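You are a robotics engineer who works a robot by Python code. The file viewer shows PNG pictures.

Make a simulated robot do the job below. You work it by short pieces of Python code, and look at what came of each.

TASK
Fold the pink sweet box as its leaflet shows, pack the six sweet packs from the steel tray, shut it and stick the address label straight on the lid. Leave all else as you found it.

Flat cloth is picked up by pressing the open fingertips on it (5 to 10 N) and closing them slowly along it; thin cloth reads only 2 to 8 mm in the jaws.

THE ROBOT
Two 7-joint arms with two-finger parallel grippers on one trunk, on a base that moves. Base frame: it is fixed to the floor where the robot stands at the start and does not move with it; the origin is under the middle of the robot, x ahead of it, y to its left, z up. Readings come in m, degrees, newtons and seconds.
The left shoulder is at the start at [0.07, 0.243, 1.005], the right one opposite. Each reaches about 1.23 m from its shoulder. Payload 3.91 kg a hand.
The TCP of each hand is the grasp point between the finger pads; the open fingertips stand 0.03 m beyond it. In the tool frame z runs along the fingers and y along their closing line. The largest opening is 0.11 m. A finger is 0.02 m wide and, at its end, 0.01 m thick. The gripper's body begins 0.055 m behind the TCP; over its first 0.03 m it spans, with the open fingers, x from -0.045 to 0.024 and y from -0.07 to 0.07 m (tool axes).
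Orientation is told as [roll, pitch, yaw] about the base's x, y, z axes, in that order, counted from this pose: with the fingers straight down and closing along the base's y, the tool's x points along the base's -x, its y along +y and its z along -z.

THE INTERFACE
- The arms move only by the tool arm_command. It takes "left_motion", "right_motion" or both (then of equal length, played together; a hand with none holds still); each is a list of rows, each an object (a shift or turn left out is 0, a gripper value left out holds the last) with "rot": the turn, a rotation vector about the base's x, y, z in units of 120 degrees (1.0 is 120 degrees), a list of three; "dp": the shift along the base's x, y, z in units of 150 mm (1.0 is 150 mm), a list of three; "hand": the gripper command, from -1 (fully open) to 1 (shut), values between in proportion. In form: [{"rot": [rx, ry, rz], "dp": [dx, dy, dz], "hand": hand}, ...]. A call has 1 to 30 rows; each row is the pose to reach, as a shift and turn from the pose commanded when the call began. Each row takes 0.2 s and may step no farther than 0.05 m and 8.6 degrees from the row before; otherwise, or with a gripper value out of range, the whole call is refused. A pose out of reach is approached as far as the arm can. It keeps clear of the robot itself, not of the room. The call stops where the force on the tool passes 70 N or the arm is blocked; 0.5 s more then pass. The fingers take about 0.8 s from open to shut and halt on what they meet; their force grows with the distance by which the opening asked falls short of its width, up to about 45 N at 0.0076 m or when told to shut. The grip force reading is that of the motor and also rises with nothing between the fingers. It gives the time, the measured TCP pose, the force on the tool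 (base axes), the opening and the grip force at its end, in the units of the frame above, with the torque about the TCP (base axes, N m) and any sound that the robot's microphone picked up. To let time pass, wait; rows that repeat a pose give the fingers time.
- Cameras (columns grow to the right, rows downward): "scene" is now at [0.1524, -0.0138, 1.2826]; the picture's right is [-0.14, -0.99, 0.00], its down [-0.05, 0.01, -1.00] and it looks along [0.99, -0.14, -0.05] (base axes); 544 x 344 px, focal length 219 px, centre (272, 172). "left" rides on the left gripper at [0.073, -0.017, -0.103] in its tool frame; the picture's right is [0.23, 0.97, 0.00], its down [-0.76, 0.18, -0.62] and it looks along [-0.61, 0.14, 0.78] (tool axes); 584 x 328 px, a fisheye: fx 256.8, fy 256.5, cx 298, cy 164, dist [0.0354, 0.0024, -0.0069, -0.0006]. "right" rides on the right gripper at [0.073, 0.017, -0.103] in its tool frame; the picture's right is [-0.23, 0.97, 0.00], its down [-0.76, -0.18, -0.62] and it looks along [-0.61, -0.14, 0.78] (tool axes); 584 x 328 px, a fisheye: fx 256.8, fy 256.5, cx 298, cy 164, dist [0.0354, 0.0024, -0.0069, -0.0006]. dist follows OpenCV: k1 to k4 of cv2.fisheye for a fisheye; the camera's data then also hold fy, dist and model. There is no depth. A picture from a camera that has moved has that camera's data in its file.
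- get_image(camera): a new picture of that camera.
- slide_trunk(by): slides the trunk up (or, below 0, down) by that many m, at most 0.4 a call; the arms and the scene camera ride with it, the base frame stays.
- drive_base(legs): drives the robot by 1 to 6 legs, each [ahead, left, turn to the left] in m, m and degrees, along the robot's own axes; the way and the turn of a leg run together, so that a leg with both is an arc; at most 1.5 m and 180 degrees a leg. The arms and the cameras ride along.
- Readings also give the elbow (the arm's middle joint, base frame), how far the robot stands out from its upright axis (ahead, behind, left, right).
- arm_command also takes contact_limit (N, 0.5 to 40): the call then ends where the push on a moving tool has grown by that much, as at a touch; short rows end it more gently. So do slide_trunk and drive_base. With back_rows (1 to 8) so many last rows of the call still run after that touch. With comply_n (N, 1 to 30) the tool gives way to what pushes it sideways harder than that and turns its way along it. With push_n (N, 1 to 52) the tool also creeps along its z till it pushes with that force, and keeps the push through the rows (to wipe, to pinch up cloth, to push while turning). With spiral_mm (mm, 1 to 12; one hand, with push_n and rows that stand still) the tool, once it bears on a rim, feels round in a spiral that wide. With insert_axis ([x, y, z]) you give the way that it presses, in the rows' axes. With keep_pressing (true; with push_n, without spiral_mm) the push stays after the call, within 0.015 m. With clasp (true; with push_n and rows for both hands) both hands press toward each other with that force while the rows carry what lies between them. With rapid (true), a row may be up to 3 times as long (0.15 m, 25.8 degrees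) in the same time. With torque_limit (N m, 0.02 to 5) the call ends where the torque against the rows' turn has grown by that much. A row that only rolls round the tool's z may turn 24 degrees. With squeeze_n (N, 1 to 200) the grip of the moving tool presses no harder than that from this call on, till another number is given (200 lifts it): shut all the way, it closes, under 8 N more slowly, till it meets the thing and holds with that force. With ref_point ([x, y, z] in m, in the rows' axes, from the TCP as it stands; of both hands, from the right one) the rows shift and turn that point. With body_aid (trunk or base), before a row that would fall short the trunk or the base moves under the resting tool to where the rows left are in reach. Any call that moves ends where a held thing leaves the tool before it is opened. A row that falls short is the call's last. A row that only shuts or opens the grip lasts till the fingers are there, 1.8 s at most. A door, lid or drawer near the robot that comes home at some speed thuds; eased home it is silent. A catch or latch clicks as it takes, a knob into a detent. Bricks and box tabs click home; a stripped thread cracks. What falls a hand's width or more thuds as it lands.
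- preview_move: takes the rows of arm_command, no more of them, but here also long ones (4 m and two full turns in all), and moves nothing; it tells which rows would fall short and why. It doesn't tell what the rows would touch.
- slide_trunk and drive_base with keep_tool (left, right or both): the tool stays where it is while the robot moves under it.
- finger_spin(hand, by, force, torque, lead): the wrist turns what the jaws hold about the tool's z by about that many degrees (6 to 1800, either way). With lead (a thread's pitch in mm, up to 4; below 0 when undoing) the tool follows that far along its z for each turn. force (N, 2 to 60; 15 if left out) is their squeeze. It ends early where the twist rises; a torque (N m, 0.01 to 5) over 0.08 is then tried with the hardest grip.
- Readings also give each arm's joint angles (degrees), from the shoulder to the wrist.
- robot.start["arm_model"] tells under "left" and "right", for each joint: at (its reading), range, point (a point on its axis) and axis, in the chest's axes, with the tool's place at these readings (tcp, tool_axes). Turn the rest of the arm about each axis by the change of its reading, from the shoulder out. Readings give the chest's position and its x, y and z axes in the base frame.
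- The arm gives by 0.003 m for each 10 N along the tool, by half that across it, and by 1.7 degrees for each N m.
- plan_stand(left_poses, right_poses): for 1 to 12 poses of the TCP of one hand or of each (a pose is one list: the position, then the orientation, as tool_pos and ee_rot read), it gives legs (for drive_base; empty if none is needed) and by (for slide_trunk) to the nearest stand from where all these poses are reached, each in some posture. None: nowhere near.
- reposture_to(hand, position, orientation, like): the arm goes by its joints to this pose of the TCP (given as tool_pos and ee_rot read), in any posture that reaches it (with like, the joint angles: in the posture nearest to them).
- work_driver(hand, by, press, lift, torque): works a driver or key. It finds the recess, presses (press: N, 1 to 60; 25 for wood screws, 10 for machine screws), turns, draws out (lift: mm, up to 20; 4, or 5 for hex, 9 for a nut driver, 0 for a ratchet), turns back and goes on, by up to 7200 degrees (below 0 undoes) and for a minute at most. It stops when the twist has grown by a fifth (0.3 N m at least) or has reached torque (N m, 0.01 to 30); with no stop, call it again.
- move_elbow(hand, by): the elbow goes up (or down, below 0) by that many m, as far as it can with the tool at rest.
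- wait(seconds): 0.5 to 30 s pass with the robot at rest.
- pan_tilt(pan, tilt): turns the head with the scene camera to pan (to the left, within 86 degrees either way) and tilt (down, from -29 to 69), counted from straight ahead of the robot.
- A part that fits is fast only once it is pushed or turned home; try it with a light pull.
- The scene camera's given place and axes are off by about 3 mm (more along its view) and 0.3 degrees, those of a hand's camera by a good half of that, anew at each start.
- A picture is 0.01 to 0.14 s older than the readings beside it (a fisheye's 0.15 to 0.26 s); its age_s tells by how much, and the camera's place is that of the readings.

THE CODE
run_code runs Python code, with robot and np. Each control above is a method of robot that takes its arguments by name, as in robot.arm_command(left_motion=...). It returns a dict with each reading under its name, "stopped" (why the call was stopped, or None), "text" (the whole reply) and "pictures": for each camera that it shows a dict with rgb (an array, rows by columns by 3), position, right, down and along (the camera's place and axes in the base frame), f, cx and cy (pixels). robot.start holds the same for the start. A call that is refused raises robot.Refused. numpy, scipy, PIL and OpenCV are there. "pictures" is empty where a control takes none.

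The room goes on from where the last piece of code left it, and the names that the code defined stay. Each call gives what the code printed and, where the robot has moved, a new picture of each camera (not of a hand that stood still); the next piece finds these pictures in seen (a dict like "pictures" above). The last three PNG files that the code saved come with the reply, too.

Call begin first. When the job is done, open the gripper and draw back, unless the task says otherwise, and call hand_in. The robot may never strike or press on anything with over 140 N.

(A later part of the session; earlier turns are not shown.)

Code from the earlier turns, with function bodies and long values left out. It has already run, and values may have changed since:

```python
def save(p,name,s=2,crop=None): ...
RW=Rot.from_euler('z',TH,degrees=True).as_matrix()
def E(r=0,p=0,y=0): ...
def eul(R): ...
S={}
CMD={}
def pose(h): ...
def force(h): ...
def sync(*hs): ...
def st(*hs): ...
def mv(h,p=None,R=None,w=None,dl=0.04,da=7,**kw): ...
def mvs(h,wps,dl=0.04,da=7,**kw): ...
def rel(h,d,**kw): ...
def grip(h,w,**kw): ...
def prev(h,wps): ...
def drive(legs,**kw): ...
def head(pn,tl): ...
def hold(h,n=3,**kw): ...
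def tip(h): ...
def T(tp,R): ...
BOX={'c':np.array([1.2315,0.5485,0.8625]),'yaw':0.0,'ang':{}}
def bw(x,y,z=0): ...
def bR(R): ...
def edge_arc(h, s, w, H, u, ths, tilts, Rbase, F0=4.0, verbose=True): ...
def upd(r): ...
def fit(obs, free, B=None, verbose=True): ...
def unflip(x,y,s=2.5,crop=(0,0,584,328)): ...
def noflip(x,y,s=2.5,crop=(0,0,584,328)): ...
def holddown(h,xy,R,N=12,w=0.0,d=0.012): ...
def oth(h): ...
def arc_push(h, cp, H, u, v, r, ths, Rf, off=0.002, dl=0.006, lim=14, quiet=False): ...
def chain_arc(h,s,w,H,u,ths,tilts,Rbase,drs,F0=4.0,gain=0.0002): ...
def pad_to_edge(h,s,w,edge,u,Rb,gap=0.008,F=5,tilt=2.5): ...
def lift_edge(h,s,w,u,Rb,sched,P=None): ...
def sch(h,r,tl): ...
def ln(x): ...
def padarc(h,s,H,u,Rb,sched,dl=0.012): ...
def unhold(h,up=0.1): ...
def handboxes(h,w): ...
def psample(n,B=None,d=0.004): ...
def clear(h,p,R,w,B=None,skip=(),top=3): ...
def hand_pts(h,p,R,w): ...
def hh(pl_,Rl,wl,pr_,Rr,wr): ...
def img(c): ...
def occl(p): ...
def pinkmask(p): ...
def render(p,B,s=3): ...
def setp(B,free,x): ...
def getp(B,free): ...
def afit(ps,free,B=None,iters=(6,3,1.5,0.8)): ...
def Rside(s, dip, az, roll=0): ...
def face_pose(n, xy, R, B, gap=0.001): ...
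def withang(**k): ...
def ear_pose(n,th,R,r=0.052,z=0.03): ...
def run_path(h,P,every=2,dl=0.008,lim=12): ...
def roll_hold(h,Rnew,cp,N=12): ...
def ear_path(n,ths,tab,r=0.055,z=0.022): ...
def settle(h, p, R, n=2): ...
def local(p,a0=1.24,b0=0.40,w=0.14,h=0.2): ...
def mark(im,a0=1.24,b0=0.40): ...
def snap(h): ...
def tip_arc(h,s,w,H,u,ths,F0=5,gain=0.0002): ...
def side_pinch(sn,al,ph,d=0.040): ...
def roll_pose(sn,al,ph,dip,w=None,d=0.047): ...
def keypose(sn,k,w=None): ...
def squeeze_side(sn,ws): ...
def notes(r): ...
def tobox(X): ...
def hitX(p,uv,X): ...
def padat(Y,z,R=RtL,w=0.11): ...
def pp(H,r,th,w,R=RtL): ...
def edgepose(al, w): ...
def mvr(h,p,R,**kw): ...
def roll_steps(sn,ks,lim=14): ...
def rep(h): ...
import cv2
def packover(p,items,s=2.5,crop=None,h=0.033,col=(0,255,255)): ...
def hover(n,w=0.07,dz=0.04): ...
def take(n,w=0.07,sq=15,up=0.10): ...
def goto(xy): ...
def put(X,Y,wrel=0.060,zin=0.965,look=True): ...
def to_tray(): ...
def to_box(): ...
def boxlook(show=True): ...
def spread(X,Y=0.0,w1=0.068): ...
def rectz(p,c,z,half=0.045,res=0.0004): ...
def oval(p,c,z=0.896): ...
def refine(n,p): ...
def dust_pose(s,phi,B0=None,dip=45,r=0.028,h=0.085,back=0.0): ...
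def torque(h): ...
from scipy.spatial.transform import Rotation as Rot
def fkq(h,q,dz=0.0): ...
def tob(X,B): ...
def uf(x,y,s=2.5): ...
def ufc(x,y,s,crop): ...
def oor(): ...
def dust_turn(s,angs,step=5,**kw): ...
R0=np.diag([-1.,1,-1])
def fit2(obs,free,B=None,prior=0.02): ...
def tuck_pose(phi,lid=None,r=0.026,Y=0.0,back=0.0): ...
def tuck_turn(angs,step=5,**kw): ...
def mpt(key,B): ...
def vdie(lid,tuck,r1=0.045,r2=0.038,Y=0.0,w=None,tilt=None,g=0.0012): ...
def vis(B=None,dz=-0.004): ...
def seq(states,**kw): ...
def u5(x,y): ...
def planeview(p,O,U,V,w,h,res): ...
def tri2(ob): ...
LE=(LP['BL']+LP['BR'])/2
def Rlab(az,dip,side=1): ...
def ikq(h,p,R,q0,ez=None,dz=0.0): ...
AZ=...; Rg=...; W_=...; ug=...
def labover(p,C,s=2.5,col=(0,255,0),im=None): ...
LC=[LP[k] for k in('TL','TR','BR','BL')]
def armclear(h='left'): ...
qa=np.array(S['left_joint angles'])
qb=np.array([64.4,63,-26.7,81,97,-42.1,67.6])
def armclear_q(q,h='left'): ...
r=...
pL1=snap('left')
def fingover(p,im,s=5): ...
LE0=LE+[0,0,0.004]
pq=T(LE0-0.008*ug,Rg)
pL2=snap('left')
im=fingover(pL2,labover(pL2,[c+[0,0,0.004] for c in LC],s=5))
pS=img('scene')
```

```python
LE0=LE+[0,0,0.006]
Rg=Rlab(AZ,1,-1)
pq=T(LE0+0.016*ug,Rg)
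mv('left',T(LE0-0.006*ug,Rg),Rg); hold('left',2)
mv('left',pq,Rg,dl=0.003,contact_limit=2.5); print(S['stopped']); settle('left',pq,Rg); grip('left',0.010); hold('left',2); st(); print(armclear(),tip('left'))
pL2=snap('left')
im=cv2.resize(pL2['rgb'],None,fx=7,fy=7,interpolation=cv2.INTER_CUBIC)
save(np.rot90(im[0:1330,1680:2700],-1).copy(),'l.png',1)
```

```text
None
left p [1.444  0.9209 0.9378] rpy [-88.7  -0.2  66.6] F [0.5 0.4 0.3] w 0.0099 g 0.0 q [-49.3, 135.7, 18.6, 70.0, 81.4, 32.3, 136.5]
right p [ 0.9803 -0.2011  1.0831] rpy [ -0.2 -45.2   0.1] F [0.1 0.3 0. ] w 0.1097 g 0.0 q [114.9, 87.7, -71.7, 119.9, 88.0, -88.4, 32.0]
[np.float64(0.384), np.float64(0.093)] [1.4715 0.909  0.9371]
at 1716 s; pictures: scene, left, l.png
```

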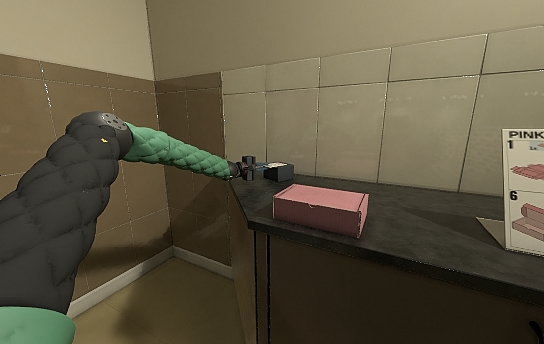

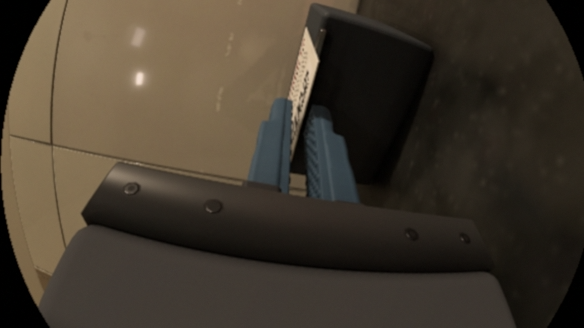

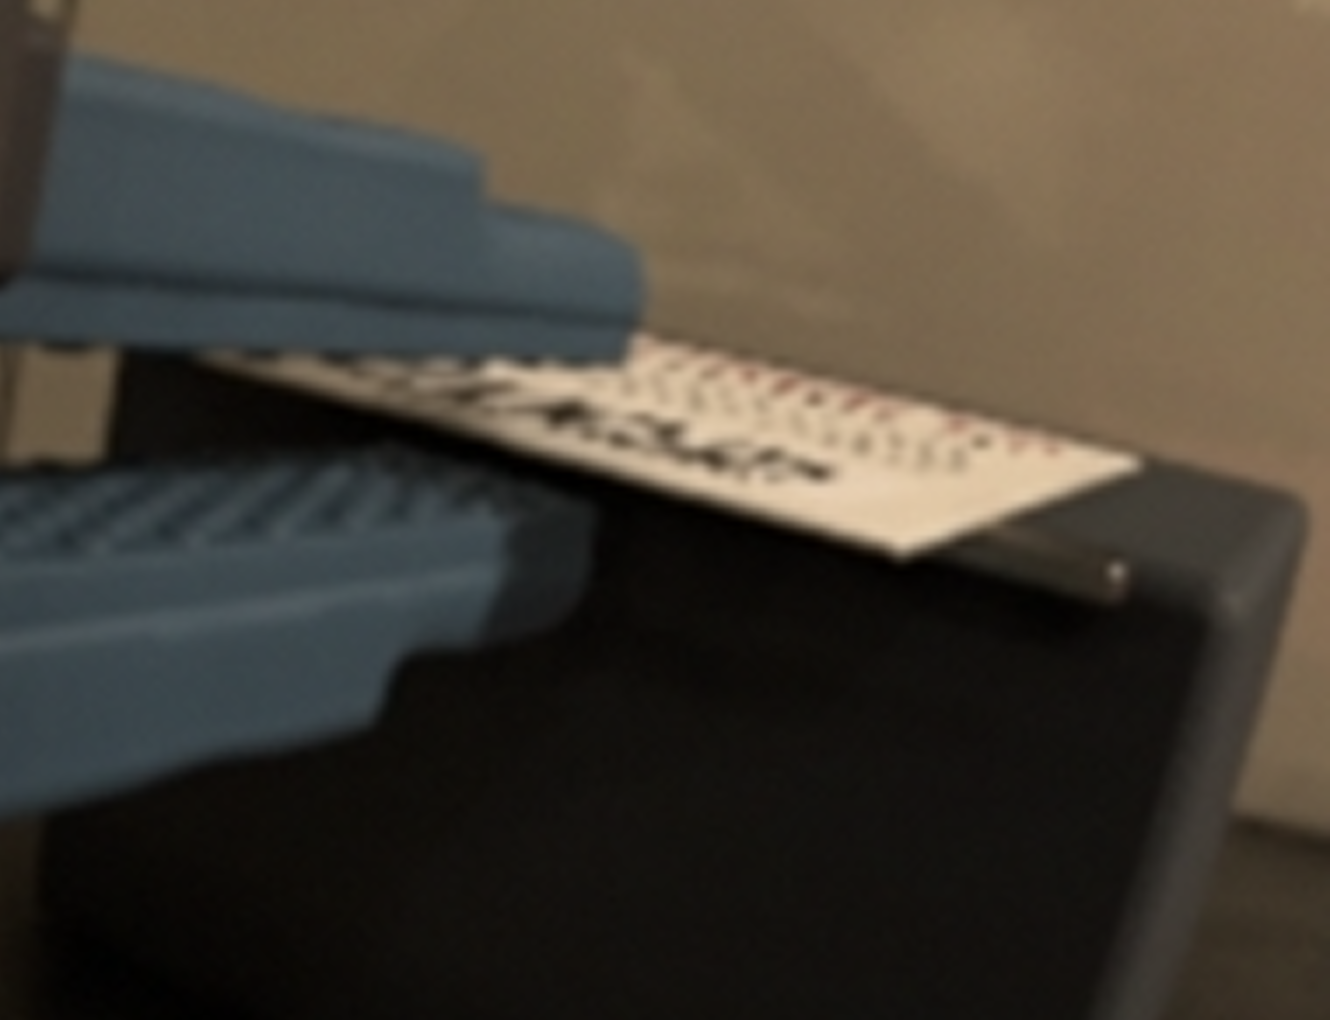

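```python
rel('left',0.003*ug+[0,0,0.0005],dl=0.0015,contact_limit=2.5); print(S['stopped'])
grip('left',0.0,squeeze_n=25); hold('left',4); print(S['left_width'],S['left_grip_force'],force('left'),torque('left'))
pG=snap('left'); PG=pose('left')
def lcrop(p,name): save(np.rot90(cv2.resize(p['rgb'],None,fx=6,fy=6,interpolation=cv2.INTER_CUBIC)[0:1140,1440:2400],-1).copy(),name,1)
lcrop(pG,'l0.png')
for i in range(3):
    rel('left',[0,0,0.002],dl=0.001,contact_limit=3); hold('left',3); print(force('left'),torque('left'),S['stopped'],S['left_width'])
    if S['stopped']: break
pL2=snap('left'); lcrop(pL2,'l.png')
```

```text
None
0.0001 36.9 [1.6785 0.6802 2.2   ] [-0.0587 -0.1227  0.    ]
[ 0.1166 -0.8464  0.6   ] [-0.0264 -0.0143  0.    ] None 0.0001
[ 0.4209 -0.5682  0.    ] [-0.0264 -0.0143  0.01  ] None 0.0001
[-0.4066  0.1212  0.7   ] [-0.0095  0.0176 -0.01  ] None 0.0001
at 1726 s; pictures: scene, left, l0.png, l.png
```

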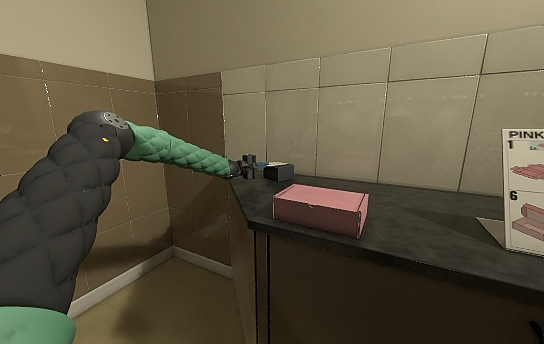

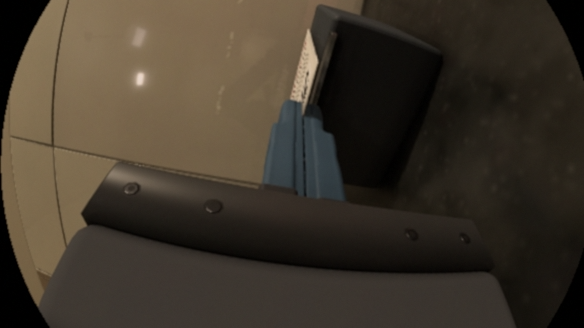

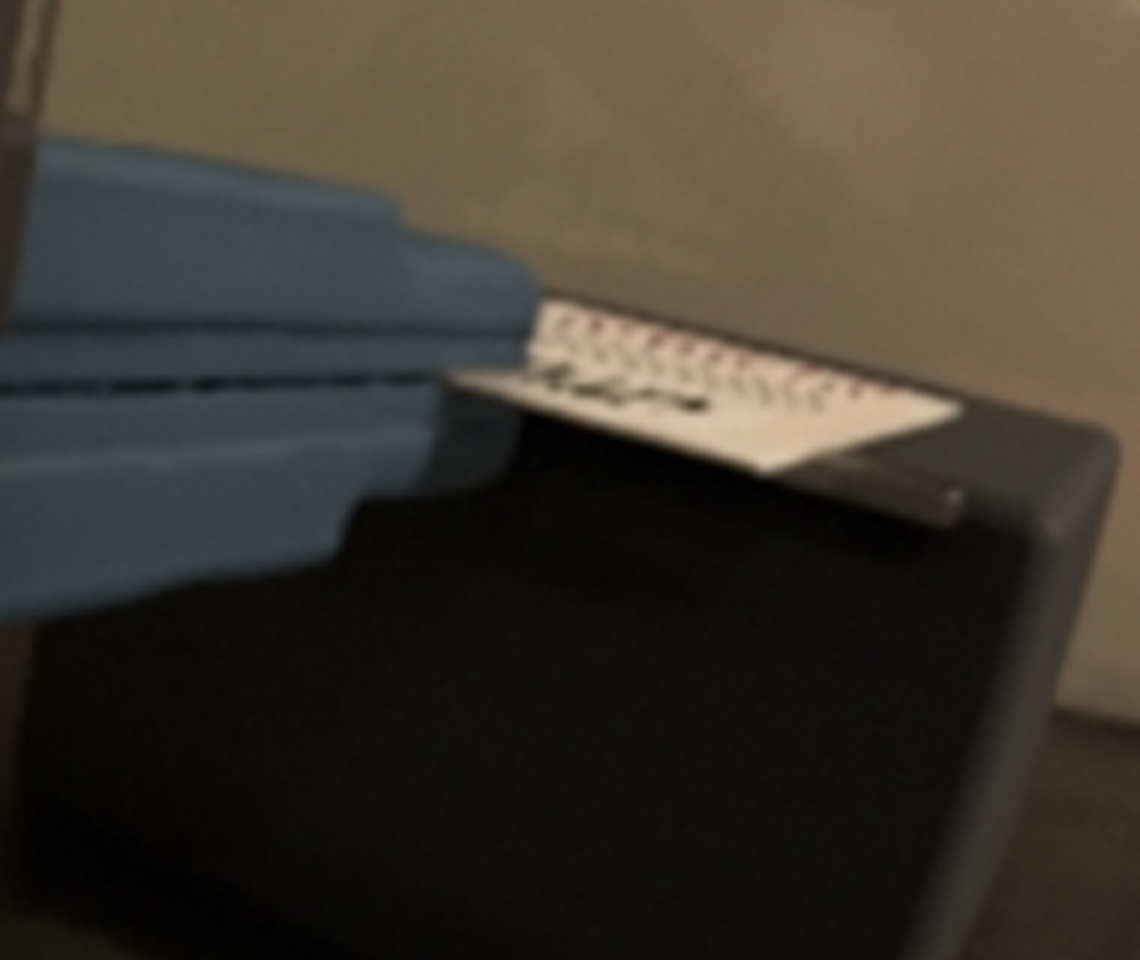

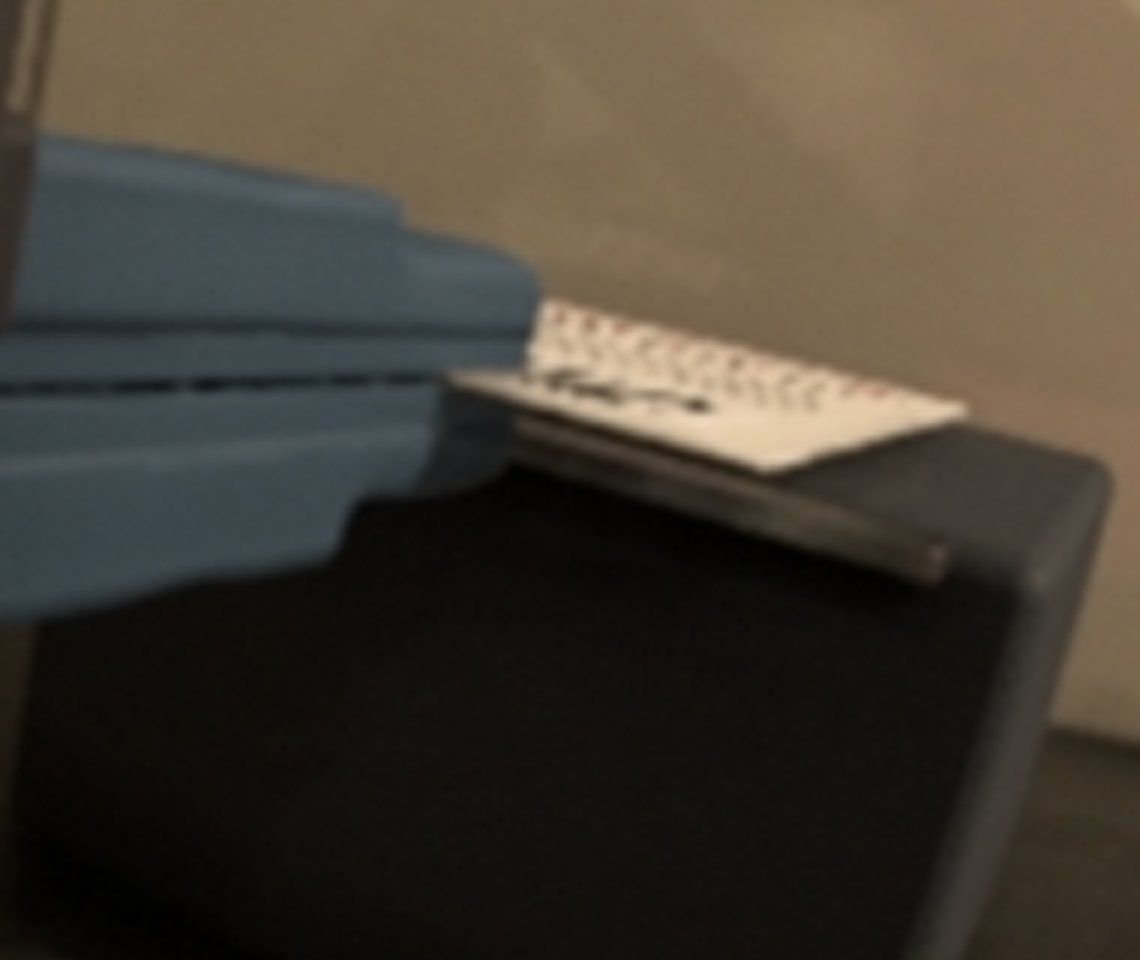

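```python
mvr('left',CMD['left'][0]+[0,0,0.03],Rg,dl=0.005); mvr('left',CMD['left'][0]+np.array([0,0,0.06])-0.03*ug,Rg,dl=0.012)
pL3=snap('left'); lcrop(pL3,'l.png'); st(); print(armclear())
YB=BOX['yaw']; Rp_=Rlab(YB,8,-1); pp0=T(bw(-0.040,-0.020,0.085),Rp_)
q=np.array(S['left_joint angles'])
for dz in (0,0.1,0.2):
    for ez in (1.15,1.25,1.35):
        qq,el=ikq('left',pp0,Rp_,np.array([-20,135,-20,130,100,50,150.]),ez=ez+dz/2,dz=dz); print(dz,ez,qq.round(0),el)
prev('left',[(np.array([1.25,0.78,1.04]),Rlab(-15,3,-1),None),(pp0+[0,0,0.07],Rp_,None),(pp0,Rp_,None)])
```

```text
left p [1.419  0.932  1.0316] rpy [-88.9  -0.1  66.7] F [ 0.4 -0.3  0.1] w 0.0001 g 36.0 q [-40.0, 137.2, 12.9, 71.3, 76.1, 31.6, 146.0]
right p [ 0.9803 -0.2011  1.083 ] rpy [ -0.2 -45.2   0.1] F [-0.2 -0.5  0.3] w 0.1097 g 0.0 q [114.8, 87.8, -71.7, 120.0, 88.0, -88.3, 32.0]
[np.float64(0.428), np.float64(0.193)]
0 1.15 [-42. 131.  49. 137. 202.  71.  20.] [0.7366 0.9755 1.15  ]
0 1.25 [-30. 142.  34. 137. 201.  66.  35.] [0.7071 0.9073 1.25  ]
0 1.35 [-20. 159.  20. 137. 197.  59.  56.] [0.67   0.7754 1.35  ]
0.1 1.15 [-52. 133.  46. 138. 189.  76.  26.] [0.786 0.969 1.2  ]
0.1 1.25 [-41. 143.  32. 138. 190.  74.  41.] [0.779  0.8982 1.3   ]
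0.1 1.35 [-32. 160.  19. 138. 189.  71.  61.] [0.7646 0.7658 1.4   ]
0.2 1.15 [-62. 135.  42. 137. 178.  81.  32.] [0.8338 0.9503 1.25  ]
0.2 1.25 [-51. 147.  28. 137. 181.  81.  48.] [0.8481 0.8659 1.35  ]
0.2 1.35 [-43. 168.  14. 137. 184.  80.  72.] [0.8517 0.6929 1.45  ]
left hand would fall short: row 2, 3 (row 2: joint 2, 5 at its end (1 is at the shoulder); short by 0.185 m and 11.0 degrees; another posture of the arm reaches the last pose; with body_aid the robot looks for a place from which the rows are in reach)
at 1730 s; pictures: scene, left, l.png
```

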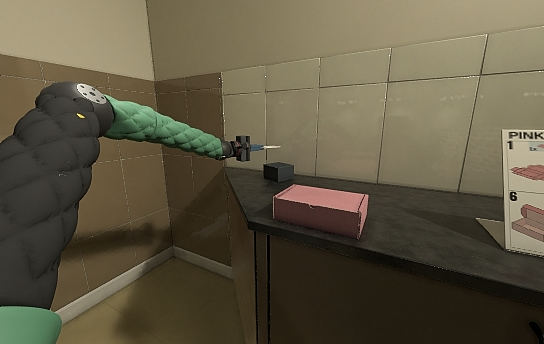

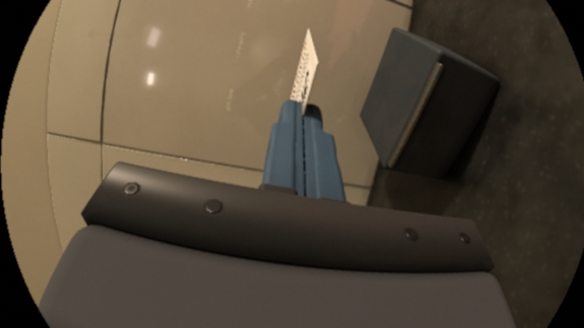

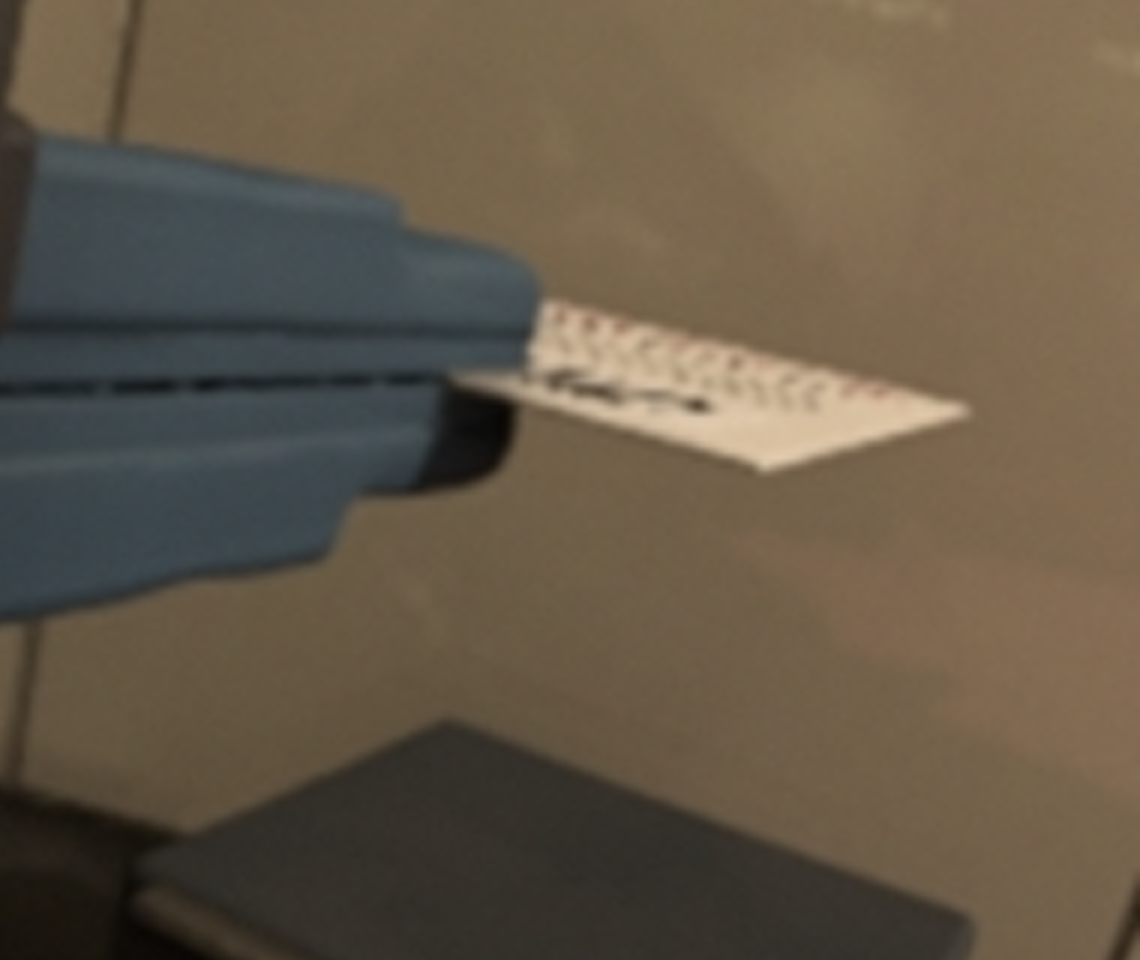

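```python
def ik_at(h,p,R,q0,de,dz=0.0,db=(0,0)):
    off=np.array([db[0],db[1],0]); q,el=ikq(h,p-off,R,np.array(q0,float),ez=0.881+dz+de,dz=dz); return q,el+off
for db in((0,0),(-0.05,-0.12),(0,-0.2)):
  for dz in (0,0.15,0.25):
    for de in (0,-0.12):
        qq,el=ik_at('left',pp0,Rp_,[88,65,-86,130,30,-60,160.],de,dz,db); print(db,dz,de,qq.round(0),el)
Rr2=bR(E(0,0,0)); pr2=T(bw(-0.069,-0.02,0.074),Rr2)
for db in((0,0),(-0.05,-0.12),(0,-0.2)):
  for dz in (0,0.15,0.25):
    qq,el=ik_at('right',pr2,Rr2,[110,15,-90,100,100,-95,90.],0.25-dz/2,dz,db); print('R',db,dz,qq.round(0),el)
```

```text
(0, 0) 0 0 [ 88.  56. -74. 137.  19. -83. 168.] [0.799  1.0163 0.881 ]
(0, 0) 0 -0.12 [ 67.  49. -51. 137.  16. -87. 154.] [0.8203 0.98   0.761 ]
(0, 0) 0.15 0 [ 90.  57. -99. 138.   1. -80. 184.] [0.7923 1.0214 1.031 ]
(0, 0) 0.15 -0.12 [ 66.  56. -72. 138.  -0. -80. 170.] [0.7761 1.0158 0.911 ]
(0, 0) 0.25 0 [  92.   54. -114.  135.  -10.  -81.  196.] [0.8139 1.0042 1.131 ]
(0, 0) 0.25 -0.12 [ 68.  56. -87. 135. -12. -78. 181.] [0.7727 1.0183 1.011 ]
(-0.05, -0.12) 0 0 [ 87.  68. -74. 131.  22. -65. 164.] [0.6505 0.9573 0.881 ]
(-0.05, -0.12) 0 -0.12 [ 59.  60. -41. 131.  22. -70. 149.] [0.6777 0.9271 0.761 ]
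(-0.05, -0.12) 0.15 0 [ 90.  69. -98. 132.   1. -61. 182.] [0.6434 0.9606 1.031 ]
(-0.05, -0.12) 0.15 -0.12 [ 56.  66. -59. 132.   4. -62. 166.] [0.6309 0.9508 0.911 ]
(-0.05, -0.12) 0.25 0 [  93.   66. -114.  129.  -12.  -63.  195.] [0.6662 0.9494 1.131 ]
(-0.05, -0.12) 0.25 -0.12 [ 57.  67. -73. 129. -10. -60. 178.] [0.6273 0.9524 1.011 ]
(0, -0.2) 0 0 [ 83.  80. -69. 135.  26. -57. 162.] [0.5917 0.9159 0.881 ]
(0, -0.2) 0 -0.12 [ 43.  70. -23. 135.  28. -64. 147.] [0.6255 0.8919 0.761 ]
(0, -0.2) 0.15 0 [  91.   81. -100.  135.    0.  -53.  181.] [0.5838 0.9177 1.031 ]
(0, -0.2) 0.15 -0.12 [ 30.  75. -32. 135.   6. -54. 163.] [0.5724 0.9058 0.911 ]
(0, -0.2) 0.25 0 [  96.   78. -118.  133.  -17.  -55.  195.] [0.6097 0.9113 1.131 ]
(0, -0.2) 0.25 -0.12 [ 31.  76. -46. 133. -11. -51. 177.] [0.5684 0.9066 1.011 ]
R (0, 0) 0 [117.   9. -95.  87. 117. -91.  78.] [0.9462 0.0554 1.131 ]
R (0, 0) 0.15 [ 109.   10. -100.   93.  109.  -83.   82.] [0.9773 0.049  1.206 ]
R (0, 0) 0.25 [ 104.    9. -104.   95.  103.  -77.   83.] [0.9919 0.0535 1.256 ]
R (-0.05, -0.12) 0 [ 118.   -6. -100.   66.  121.  -91.   71.] [0.8896 0.0765 1.131 ]
R (-0.05, -0.12) 0.15 [ 109.   -5. -103.   73.  113.  -83.   75.] [0.9238 0.0649 1.206 ]
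R (-0.05, -0.12) 0.25 [ 104.   -5. -107.   75.  109.  -77.   77.] [0.9375 0.0682 1.256 ]
R (0, -0.2) 0 [119. -13. -98.  62. 122. -91.  74.] [0.9213 0.0637 1.131 ]
R (0, -0.2) 0.15 [ 110.  -12. -102.   70.  114.  -82.   79.] [0.9577 0.054  1.206 ]
R (0, -0.2) 0.25 [ 105.  -13. -106.   71.  110.  -77.   81.] [0.9712 0.0583 1.256 ]
at 1730 s; pictures: none, as the robot has not moved
```

```python
for db in((0,-0.2),(0,-0.28),(-0.06,-0.2),(0.06,-0.28)):
  for dz in (0,0.12):
    for de in (0.15,0.25,0.33):
        qq,el=ik_at('left',pp0,Rp_,[-30,135,20,130,150,60,70.],de,dz,db); print(db,dz,de,qq.round(0),el)
```

```text
(0, -0.2) 0 0.15 [-24. 107.  30. 135. 199.  50.   3.] [0.5648 0.9009 1.031 ]
(0, -0.2) 0 0.25 [-12. 118.  13. 135. 192.  47.  19.] [0.5563 0.8625 1.131 ]
(0, -0.2) 0 0.33 [ -9. 128.   5. 135. 185.  45.  35.] [0.5565 0.8112 1.211 ]
(0, -0.2) 0.12 0.15 [-32. 110.  21. 136. 177.  53.  20.] [0.5985 0.8932 1.151 ]
(0, -0.2) 0.12 0.25 [-25. 122.   8. 136. 172.  54.  36.] [0.6206 0.8456 1.251 ]
(0, -0.2) 0.12 0.33 [-23. 133.   1. 136. 167.  56.  51.] [0.6473 0.7809 1.331 ]
(0, -0.28) 0 0.15 [-180.   74.  183.  131.  198.   39.    2.] [0.5011 0.8291 1.031 ]
(0, -0.28) 0 0.25 [  0. 117.  -3. 131. 187.  36.  22.] [0.5002 0.7898 1.131 ]
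(0, -0.28) 0 0.33 [ -1. 128.  -8. 131. 175.  36.  41.] [0.5098 0.7386 1.211 ]
(0, -0.28) 0.12 0.15 [-12. 107.  -1. 132. 173.  42.  22.] [0.534  0.8259 1.151 ]
(0, -0.28) 0.12 0.25 [-14. 120.  -6. 132. 164.  45.  41.] [0.5633 0.7811 1.251 ]
(0, -0.28) 0.12 0.33 [-17. 131. -10. 132. 157.  49.  58.] [0.6003 0.7194 1.331 ]
(-0.06, -0.2) 0 0.15 [-37. 110.  42. 128. 198.  48.   3.] [0.5527 0.8893 1.031 ]
(-0.06, -0.2) 0 0.25 [-23. 120.  21. 128. 192.  45.  20.] [0.5454 0.8505 1.131 ]
(-0.06, -0.2) 0 0.33 [-18. 130.  11. 128. 185.  43.  36.] [0.5461 0.7975 1.211 ]
(-0.06, -0.2) 0.12 0.15 [-43. 113.  31. 129. 178.  50.  20.] [0.583  0.8794 1.151 ]
(-0.06, -0.2) 0.12 0.25 [-32. 125.  15. 129. 173.  51.  38.] [0.6033 0.8288 1.251 ]
(-0.06, -0.2) 0.12 0.33 [-29. 136.   5. 129. 168.  54.  54.] [0.6282 0.7593 1.331 ]
(0.06, -0.28) 0 0.15 [ 23. 107. -18. 137. 199.  39.   2.] [0.5016 0.8298 1.031 ]
(0.06, -0.28) 0 0.25 [ 14. 118. -16. 137. 186.  36.  22.] [0.5006 0.7904 1.131 ]
(0.06, -0.28) 0 0.33 [  9. 128. -16. 137. 174.  36.  41.] [0.5108 0.7406 1.211 ]
(0.06, -0.28) 0.12 0.15 [  9. 107. -22. 138. 172.  43.  22.] [0.5374 0.8302 1.151 ]
(0.06, -0.28) 0.12 0.25 [ -2. 119. -18. 138. 162.  46.  40.] [0.5692 0.7891 1.251 ]
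(0.06, -0.28) 0.12 0.33 [ -8. 130. -18. 138. 155.  50.  56.] [0.6088 0.7328 1.331 ]
at 1730 s; pictures: none, as the robot has not moved
```

```python
Wl=[(np.array([1.36,0.93,1.12]),Rlab(-25,1,-1),None),(np.array([1.27,0.88,1.17]),Rlab(-30,3,-1),None)]
prev('left',Wl)
for w_ in Wl: mvr('left',w_[0],w_[1],dl=0.025)
st()
Rt_=Rlab(-12,10,-1); pt_=np.array([1.13,0.62,1.16])
qq,el=ik_at('left',pt_,Rt_,[70,55,-52,133,25,-80,150.],-0.03); print(qq.round(0),el)
def base_pose(p,R): return [float(v) for v in RW@p],[float(v) for v in Rot.from_matrix(RW@R@R0.T).as_euler('xyz',degrees=True)]
print(base_pose(*pose('left')),S['left_tool_pos'],S['left_ee_rot'])
```

```text
every row is in reach
left p [1.2702 0.8822 1.17  ] rpy [-86.7  -0.1  59.9] F [ 0.4 -0.3  0.7] w 0.0001 g 36.1 q [-14.3, 139.0, 0.2, 88.1, 64.3, 32.4, 160.4]
right p [ 0.9818 -0.2016  1.0848] rpy [ -0.2 -45.2   0.1] F [-0.  -0.4 -0.2] w 0.1097 g 0.0 q [114.8, 87.6, -71.8, 119.8, 87.9, -88.3, 32.0]
[ 80.  52. -37. 121.  48. -77. 133.] [0.8156 1.0001 0.851 ]
([1.5369, 0.17189999999999997, 1.1699999999999995], [-86.7, -0.09999999999999377, 31.5]) [1.5369, 0.1719, 1.17] [-86.7, -0.1, 31.5]
at 1733 s; pictures: scene, left
```

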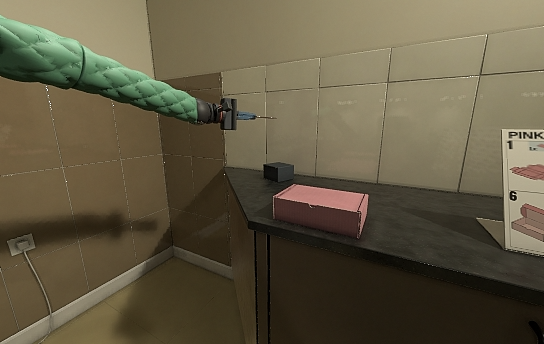

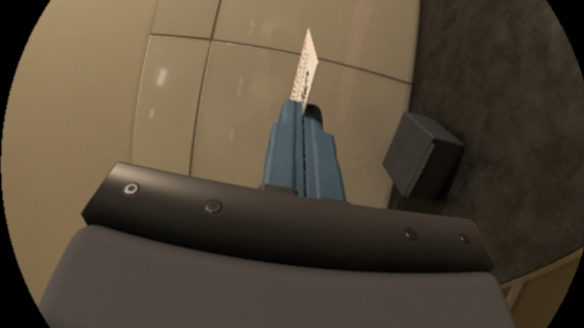

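```python
pos,ori=base_pose(pt_,Rt_)
try:
    r=robot.reposture_to(hand='left',position=pos,orientation=ori,like=[float(v) for v in qq]); upd(r); print(r['stopped'],'leant' in r['text'],'heard' in r['text'])
except robot.Refused as e: print('refused',e)
sync('left'); st(); print(RW.T@np.array(S['left_elbow']),armclear())
pL3=snap('left'); lcrop(pL3,'l.png')
prev('left',[(pp0+[0,0,0.10],Rp_,None),(pp0+[0,0,0.05],Rp_,None),(pp0,Rp_,None),(pp0+[-0.06,0,0.01],Rp_,None)])
```

```text
None False False
left p [1.1287 0.6202 1.161 ] rpy [-79.8  -0.1  77.8] F [ 0.4 -0.7  0.5] w 0.0001 g 35.7 q [-16.8, 124.8, 41.5, 121.9, 52.7, -37.5, 169.7]
right p [ 0.982  -0.2027  1.0827] rpy [ -0.1 -45.2   0.1] F [-0.1  0.8  0.6] w 0.1097 g 0.1 q [114.7, 87.6, -71.8, 119.9, 87.9, -88.3, 32.1]
[0.5939 1.0222 1.1905] [np.float64(0.543), np.float64(0.355)]
left hand would fall short: row 2, 3, 4 (row 2: joint 1, 7 at its end (1 is at the shoulder); short by 0.05 m and 0.0 degrees; the last pose is in reach with the trunk moved by -0.05 m; with body_aid the robot looks for a place from which the rows are in reach)
at 1738 s; pictures: scene, left, l.png
```

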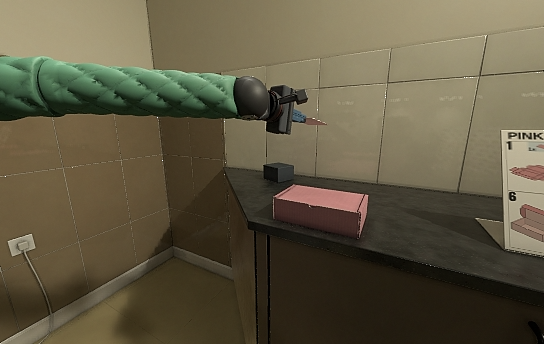

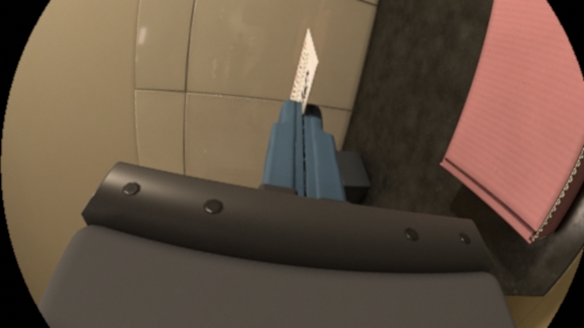

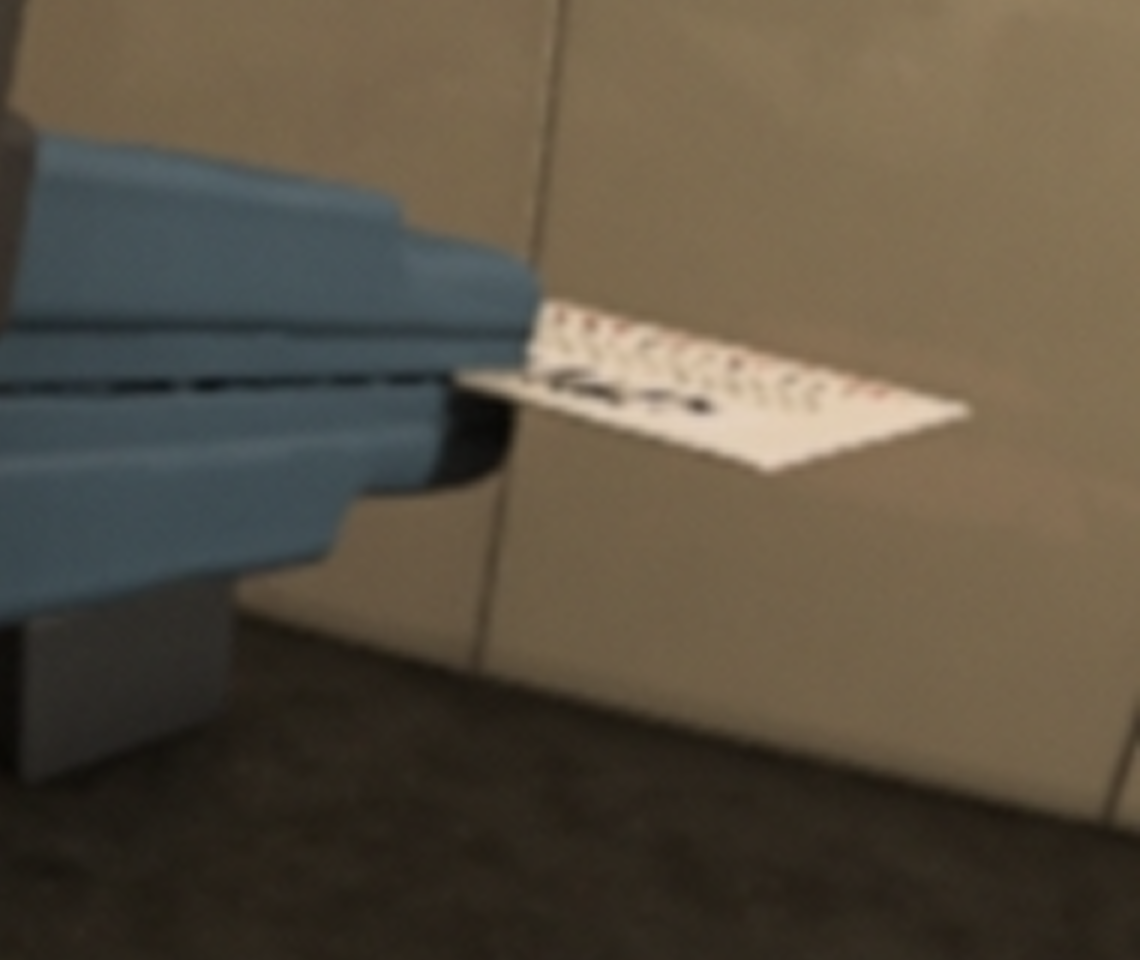

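```python
def jdev(qa,qb):
    P=np.array([fkq('left',qa+(qb-qa)*t)[0] for t in np.linspace(0,1,21)]); a,b=P[0],P[-1]; d=b-a
    tt=np.clip((P-a)@d/max(d@d,1e-9),0,1); dev=np.linalg.norm(P-a-tt[:,None]*d,axis=1).max()
    return round(dev,3),round(min(a[2],b[2])-P[:,2].min(),3)
print('earlier',jdev(np.array([-14.3,139.0,0.2,88.1,64.3,32.4,160.4]),qq), jdev(np.array([70.0,15.1,37.7,82.3,40.9,-92.2,48.1]),np.array([64.4,63,-26.7,81,97,-42.1,67.6])))
qa=np.array(S['left_joint angles'])
for pt2,az,dp in (((1.10,0.80,1.10),-10,25),((1.08,0.75,1.08),-10,20),((1.10,0.62,1.08),-10,15),((1.05,0.85,1.05),-10,30)):
    for de in (0.1,0.0,-0.1):
        q2,el=ik_at('left',np.array(pt2),Rlab(az,dp,-1),[80,70,-60,125,50,-50,140.],de); print(pt2,de,q2.round(0),jdev(qa,q2))
```

```text
earlier (np.float64(0.263), np.float64(0.131)) (np.float64(0.114), np.float64(0.0))
(1.1, 0.8, 1.1) 0.1 [ 138.   79. -107.  118.   78.  -56.  126.] (np.float64(0.201), np.float64(0.037))
(1.1, 0.8, 1.1) 0.0 [ 80.  74. -41. 118.  72. -70. 122.] (np.float64(0.16), np.float64(0.01))
(1.1, 0.8, 1.1) -0.1 [ 61.  60. -13. 118.  64. -86. 115.] (np.float64(0.168), np.float64(0.012))
(1.08, 0.75, 1.08) 0.1 [ 139.   79. -110.  125.   67.  -53.  138.] (np.float64(0.216), np.float64(0.026))
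(1.08, 0.75, 1.08) 0.0 [ 80.  75. -44. 125.  65. -66. 131.] (np.float64(0.169), np.float64(0.005))
(1.08, 0.75, 1.08) -0.1 [ 59.  62. -16. 125.  60. -80. 123.] (np.float64(0.169), np.float64(0.008))
(1.1, 0.62, 1.08) 0.1 [112.  67. -83. 128.  51. -63. 153.] (np.float64(0.299), np.float64(0.028))
(1.1, 0.62, 1.08) 0.0 [ 85.  62. -51. 128.  49. -73. 144.] (np.float64(0.286), np.float64(0.026))
(1.1, 0.62, 1.08) -0.1 [ 68.  51. -28. 128.  45. -85. 133.] (np.float64(0.291), np.float64(0.035))
(1.05, 0.85, 1.05) 0.1 [ 11.  99.  15. 121.  85. -53. 120.] (np.float64(0.042), np.float64(0.0))
(1.05, 0.85, 1.05) 0.0 [ 63.  85. -28. 121.  79. -67. 118.] (np.float64(0.107), np.float64(0.0))
(1.05, 0.85, 1.05) -0.1 [ 45.  70.  -2. 121.  73. -82. 114.] (np.float64(0.113), np.float64(0.0))
at 1738 s; pictures: none, as the robot has not moved
```

```python
Rx_=Rlab(-12,28,-1); px_=np.array([1.055,0.85,1.08])
prev('left',[(px_,Rx_,None)]); mvr('left',px_,Rx_,dl=0.025,da=5); st(); print(RW.T@np.array(S['left_elbow']))
for de in (0.15,0.1,0.05,0,-0.05,-0.1):
    q2,el=ik_at('left',px_,Rx_,[60,80,-25,120,75,-65,120.],de); print(de,q2.round(0),el)
q2,el=ik_at('left',px_,Rx_,[60,80,-25,120,75,-65,120.],-0.04); print(jdev(np.array(S['left_joint angles']),q2))
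pos,ori=base_pose(px_,Rx_)
try:
    r=robot.reposture_to(hand='left',position=pos,orientation=ori,like=[round(float(v),1) for v in q2]); upd(r); print(r['stopped'],'leant' in r['text'],'heard' in r['text'])
except robot.Refused as e: print('refused',e)
sync('left'); st(); print(RW.T@np.array(S['left_elbow']),armclear())
prev('left',[(pp0+[0,0,0.10],Rp_,None),(pp0+[0,0,0.05],Rp_,None),(pp0,Rp_,None),(pp0+[-0.06,0,0.01],Rp_,None)])
```

```text
every row is in reach
left p [1.0568 0.8507 1.0812] rpy [-62.4   0.1  77.9] F [-0.2 -0.1 -0.9] w 0.0001 g 36.0 q [3.2, 96.7, 27.9, 119.7, 86.8, -55.0, 116.9]
right p [ 0.981  -0.2004  1.0829] rpy [ -0.2 -45.1   0.2] F [-0.2 -0.2 -0.5] w 0.1097 g 0.1 q [114.7, 87.6, -71.9, 119.8, 87.9, -88.2, 32.0]
[0.4968 1.1259 0.9676]
0.15 [ 193.   75. -168.  119.   91.  -47.  117.] [0.4665 1.1116 1.031 ]
0.1 [ 182.   81. -153.  119.   87.  -53.  117.] [0.4926 1.1225 0.981 ]
0.05 [ 134.   86. -101.  119.   84.  -60.  117.] [0.5232 1.1269 0.9309]
0 [ 70.  83. -33. 119.  81. -68. 116.] [0.5587 1.124  0.881 ]
-0.05 [ 55.  76. -13. 119.  77. -75. 114.] [0.6003 1.1124 0.831 ]
-0.1 [ 51.  68.  -4. 119.  73. -84. 112.] [0.6499 1.0892 0.781 ]
(np.float64(0.045), np.float64(0.01))
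None False False
left p [1.0553 0.8499 1.0803] rpy [-62.2   0.1  78. ] F [-0.1 -0.   0.7] w 0.0001 g 36.5 q [17.3, 129.4, -8.2, 119.7, 113.9, -20.6, 106.6]
right p [ 0.981  -0.2018  1.0833] rpy [ -0.2 -45.1   0.2] F [-0.6 -1.1 -0.1] w 0.1097 g 0.0 q [114.7, 87.5, -71.8, 119.7, 87.9, -88.2, 32.0]
[0.4045 1.0096 1.2152] [np.float64(0.576), np.float64(0.383)]
left hand would fall short: row 2, 3, 4 (row 2: joint 1, 7 at its end (1 is at the shoulder); short by 0.044 m and 1.0 degrees; the last pose is in reach with the trunk moved by -0.05 m; with body_aid the robot looks for a place from which the rows are in reach)
at 1744 s; pictures: scene, left
```

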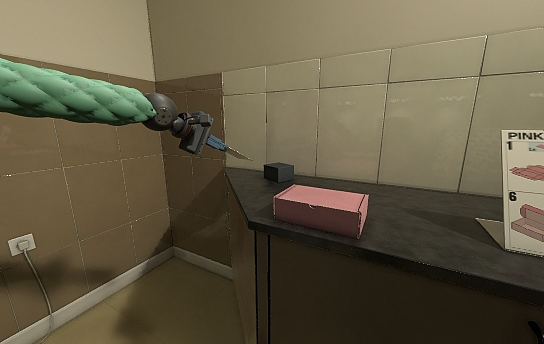

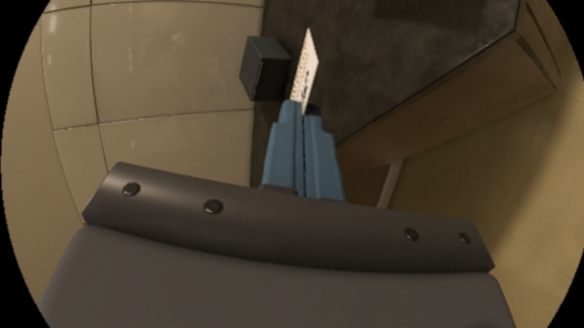

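```python
def elb(): return (RW.T@np.array(S['left_elbow'])).round(3)
mvr('left',px_+[-0.02,0.01,0.06],Rx_,dl=0.02); st(); print(elb())
for i in range(4):
    q=S['left_joint angles']
    if q[1]<100 or q[0]<-25: break
    by=-min(0.15,0.54*np.radians(q[1]-97)*0.8)
    upd(robot.move_elbow(hand='left',by=float(by))); sync('left'); print(by,S['left_joint angles'],elb())
qa=np.array(S['left_joint angles']); print(qa)
if qa[1]>88:
    qb=qa.copy(); qb[1]=76
    for t in np.linspace(0,1,4):
        pp_,RR,pts,_=fkq('left',qa+(qb-qa)*t); print(pp_,eul(RR).round(0),pts[3],armclear_q(qa+(qb-qa)*t))
```

```text
left p [1.0355 0.8562 1.1405] rpy [-62.2  -0.1  77.9] F [ 0.2 -0.2 -0.2] w 0.0001 g 36.3 q [21.6, 127.5, -4.9, 116.6, 119.1, -29.3, 102.2]
right p [ 0.9807 -0.2018  1.0836] rpy [ -0.2 -45.1   0.2] F [-0.3 -0.4  0.7] w 0.1097 g 0.1 q [114.7, 87.4, -71.8, 119.7, 87.9, -88.3, 32.0]
[0.381 1.02  1.201]
-0.15 [19.0, 107.5, 11.6, 116.7, 98.8, -49.8, 113.2] [0.446 1.105 1.055]
-0.0791681348704628 [-1.7, 97.9, 39.5, 116.6, 91.9, -61.2, 114.4] [0.501 1.123 0.979]
[ -1.7  97.9  39.5 116.6  91.9 -61.2 114.4]
[1.0236 0.8595 1.1478] [-63.  -0.  78.] [0.4948 1.1229 0.9786] [0.562, 0.445]
[1.0227 0.8928 1.1113] [-64.   7.  78.] [0.4931 1.1309 0.9102] [0.557, 0.43]
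[1.0217 0.9213 1.071 ] [-66.  14.  78.] [0.4914 1.1302 0.8413] [0.557, 0.415]
[1.0206 0.9443 1.0274] [-67.  21.  78.] [0.4897 1.1207 0.773 ] [0.558, 0.4]
at 1748 s; pictures: scene, left
```

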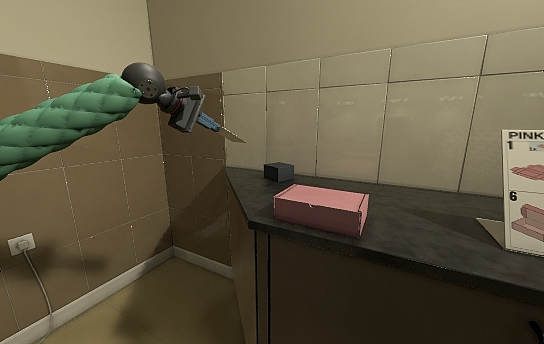

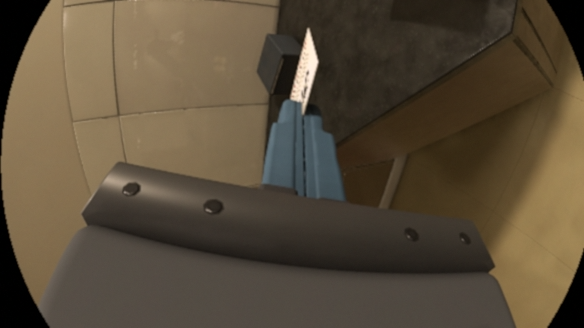

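```python
sync('left'); pc_,Rc_=pose('left'); pf0,Rf0,_,_=fkq('left',qa)
qb=qa.copy(); qb[1]=79
Wl=[]
for t in np.linspace(0,1,9)[1:]:
    pp_,RR,_,_=fkq('left',qa+(qb-qa)*t); Wl.append((pp_+(pc_-pf0),RR@Rf0.T@Rc_,None))
mvs('left',Wl); sync('left'); st(); print(elb(),S['stopped'])
prev('left',[(np.array([1.07,0.72,1.08]),Rlab(-8,15,-1),None),(pp0+[0,0,0.10],Rp_,None),(pp0+[0,0,0.05],Rp_,None),(pp0,Rp_,None),(pp0+[-0.06,0,0.01],Rp_,None)])
```

```text
left p [1.034  0.9372 1.0365] rpy [-65.4  18.5  77.8] F [ 0.6 -0.5 -0.4] w 0.0001 g 36.6 q [-4.1, 79.8, 41.2, 115.9, 93.3, -60.7, 113.4]
right p [ 0.9808 -0.1997  1.0838] rpy [ -0.2 -45.1   0.2] F [ 0.  -0.2 -0.4] w 0.1097 g 0.1 q [114.8, 87.4, -71.7, 119.6, 87.9, -88.4, 32.0]
[0.491 1.126 0.807] None
left hand would fall short: row 5 (row 5: joint 4 at its end (1 is at the shoulder); short by 0.008 m and 0.0 degrees; the last pose is in reach with the trunk moved by -0.05 m; with body_aid the robot looks for a place from which the rows are in reach)
at 1750 s; pictures: scene, left
```

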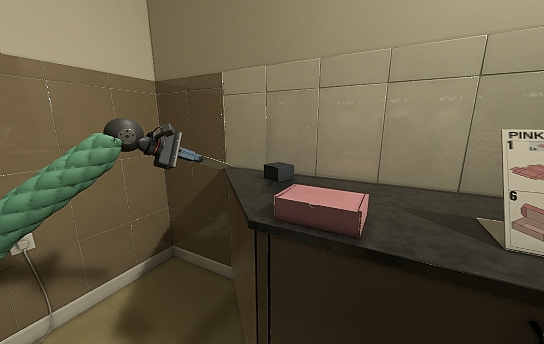

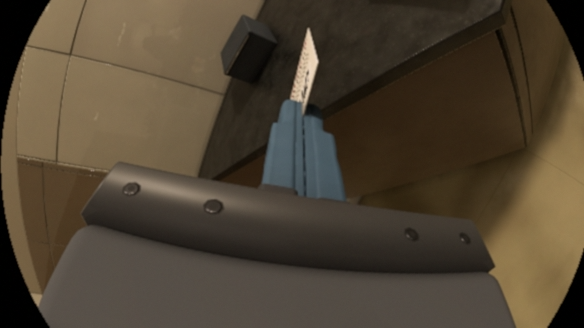

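```python
drive([[-0.05,0,0]]); sync('left'); sync('right')
for w_ in [(np.array([1.03,0.85,1.10]),Rlab(-10,20,-1)),(np.array([1.07,0.72,1.08]),Rlab(-8,15,-1)),(pp0+[0,0.08,0.10],Rp_),(pp0+[0,0,0.06],Rp_)]:
    mvr('left',w_[0],w_[1],dl=0.025,da=5); print(S['left_joint angles'],elb(),armclear(),oor())
    if oor() or min(armclear())<0.11: break
sync('left')
prev('left',[(pp0,Rp_,None),(pp0+[-0.06,0,0.01],Rp_,None)])
# right hand as viewer
Rv_=bR(E(0,-8,0)); pv_=bw(-0.02,-0.02,0.26)
Wr=[(np.array([1.0,0.0,1.17]),E(0,-30,10),0.11),(np.array([1.08,0.28,1.17]),E(0,-15,10),0.11),(pv_,Rv_,0.11)]
prev('right',Wr); print(hh(*pose('left'),0.0,pv_,Rv_,0.11)); st()
```

```text
base [0.3484 0.3483 0.2   ]  None
[-5.7, 97.6, 35.8, 118.7, 79.1, -48.6, 122.5] [0.458 1.123 0.967] [np.float64(0.604), np.float64(0.393)] False
[-17.6, 111.7, 39.0, 124.7, 55.1, -41.9, 156.8] [0.516 1.084 1.082] [np.float64(0.581), np.float64(0.318)] False
[-55.0, 117.7, 75.7, 128.6, 33.2, -64.7, 172.5] [0.655 1.052 1.034] [np.float64(0.473), np.float64(0.265)] False
>> left hand out of reach, approached as far as the arm can: row 3 (row 3: joint 1, 7 at its end (1 is at the shoulder); short by 0.011 m and 1.0 degrees)
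[-66.1, 122.2, 85.7, 129.8, 29.9, -72.0, 172.5] [0.711 1.024 1.011] [np.float64(0.43), np.float64(0.248)] True
left hand would fall short: row 1, 2 (row 1: joint 1, 7 at its end (1 is at the shoulder); short by 0.071 m and 1.0 degrees; another posture of the arm reaches the last pose; with body_aid the robot looks for a place from which the rows are in reach)
every row is in reach
63
left p [1.092  0.5606 1.0261] rpy [-81.6  -0.5  88.9] F [ 0.2  0.  -0.6] w 0.0001 g 36.1 q [-66.1, 122.2, 85.7, 129.8, 29.9, -72.0, 172.5]
right p [ 0.9318 -0.2007  1.0832] rpy [ -0.1 -45.1   0.2] F [ 0.6  0.6 -0.1] w 0.1097 g 0.0 q [114.8, 87.6, -71.7, 119.9, 87.9, -88.3, 32.1]
at 1758 s; pictures: scene, right, left
```

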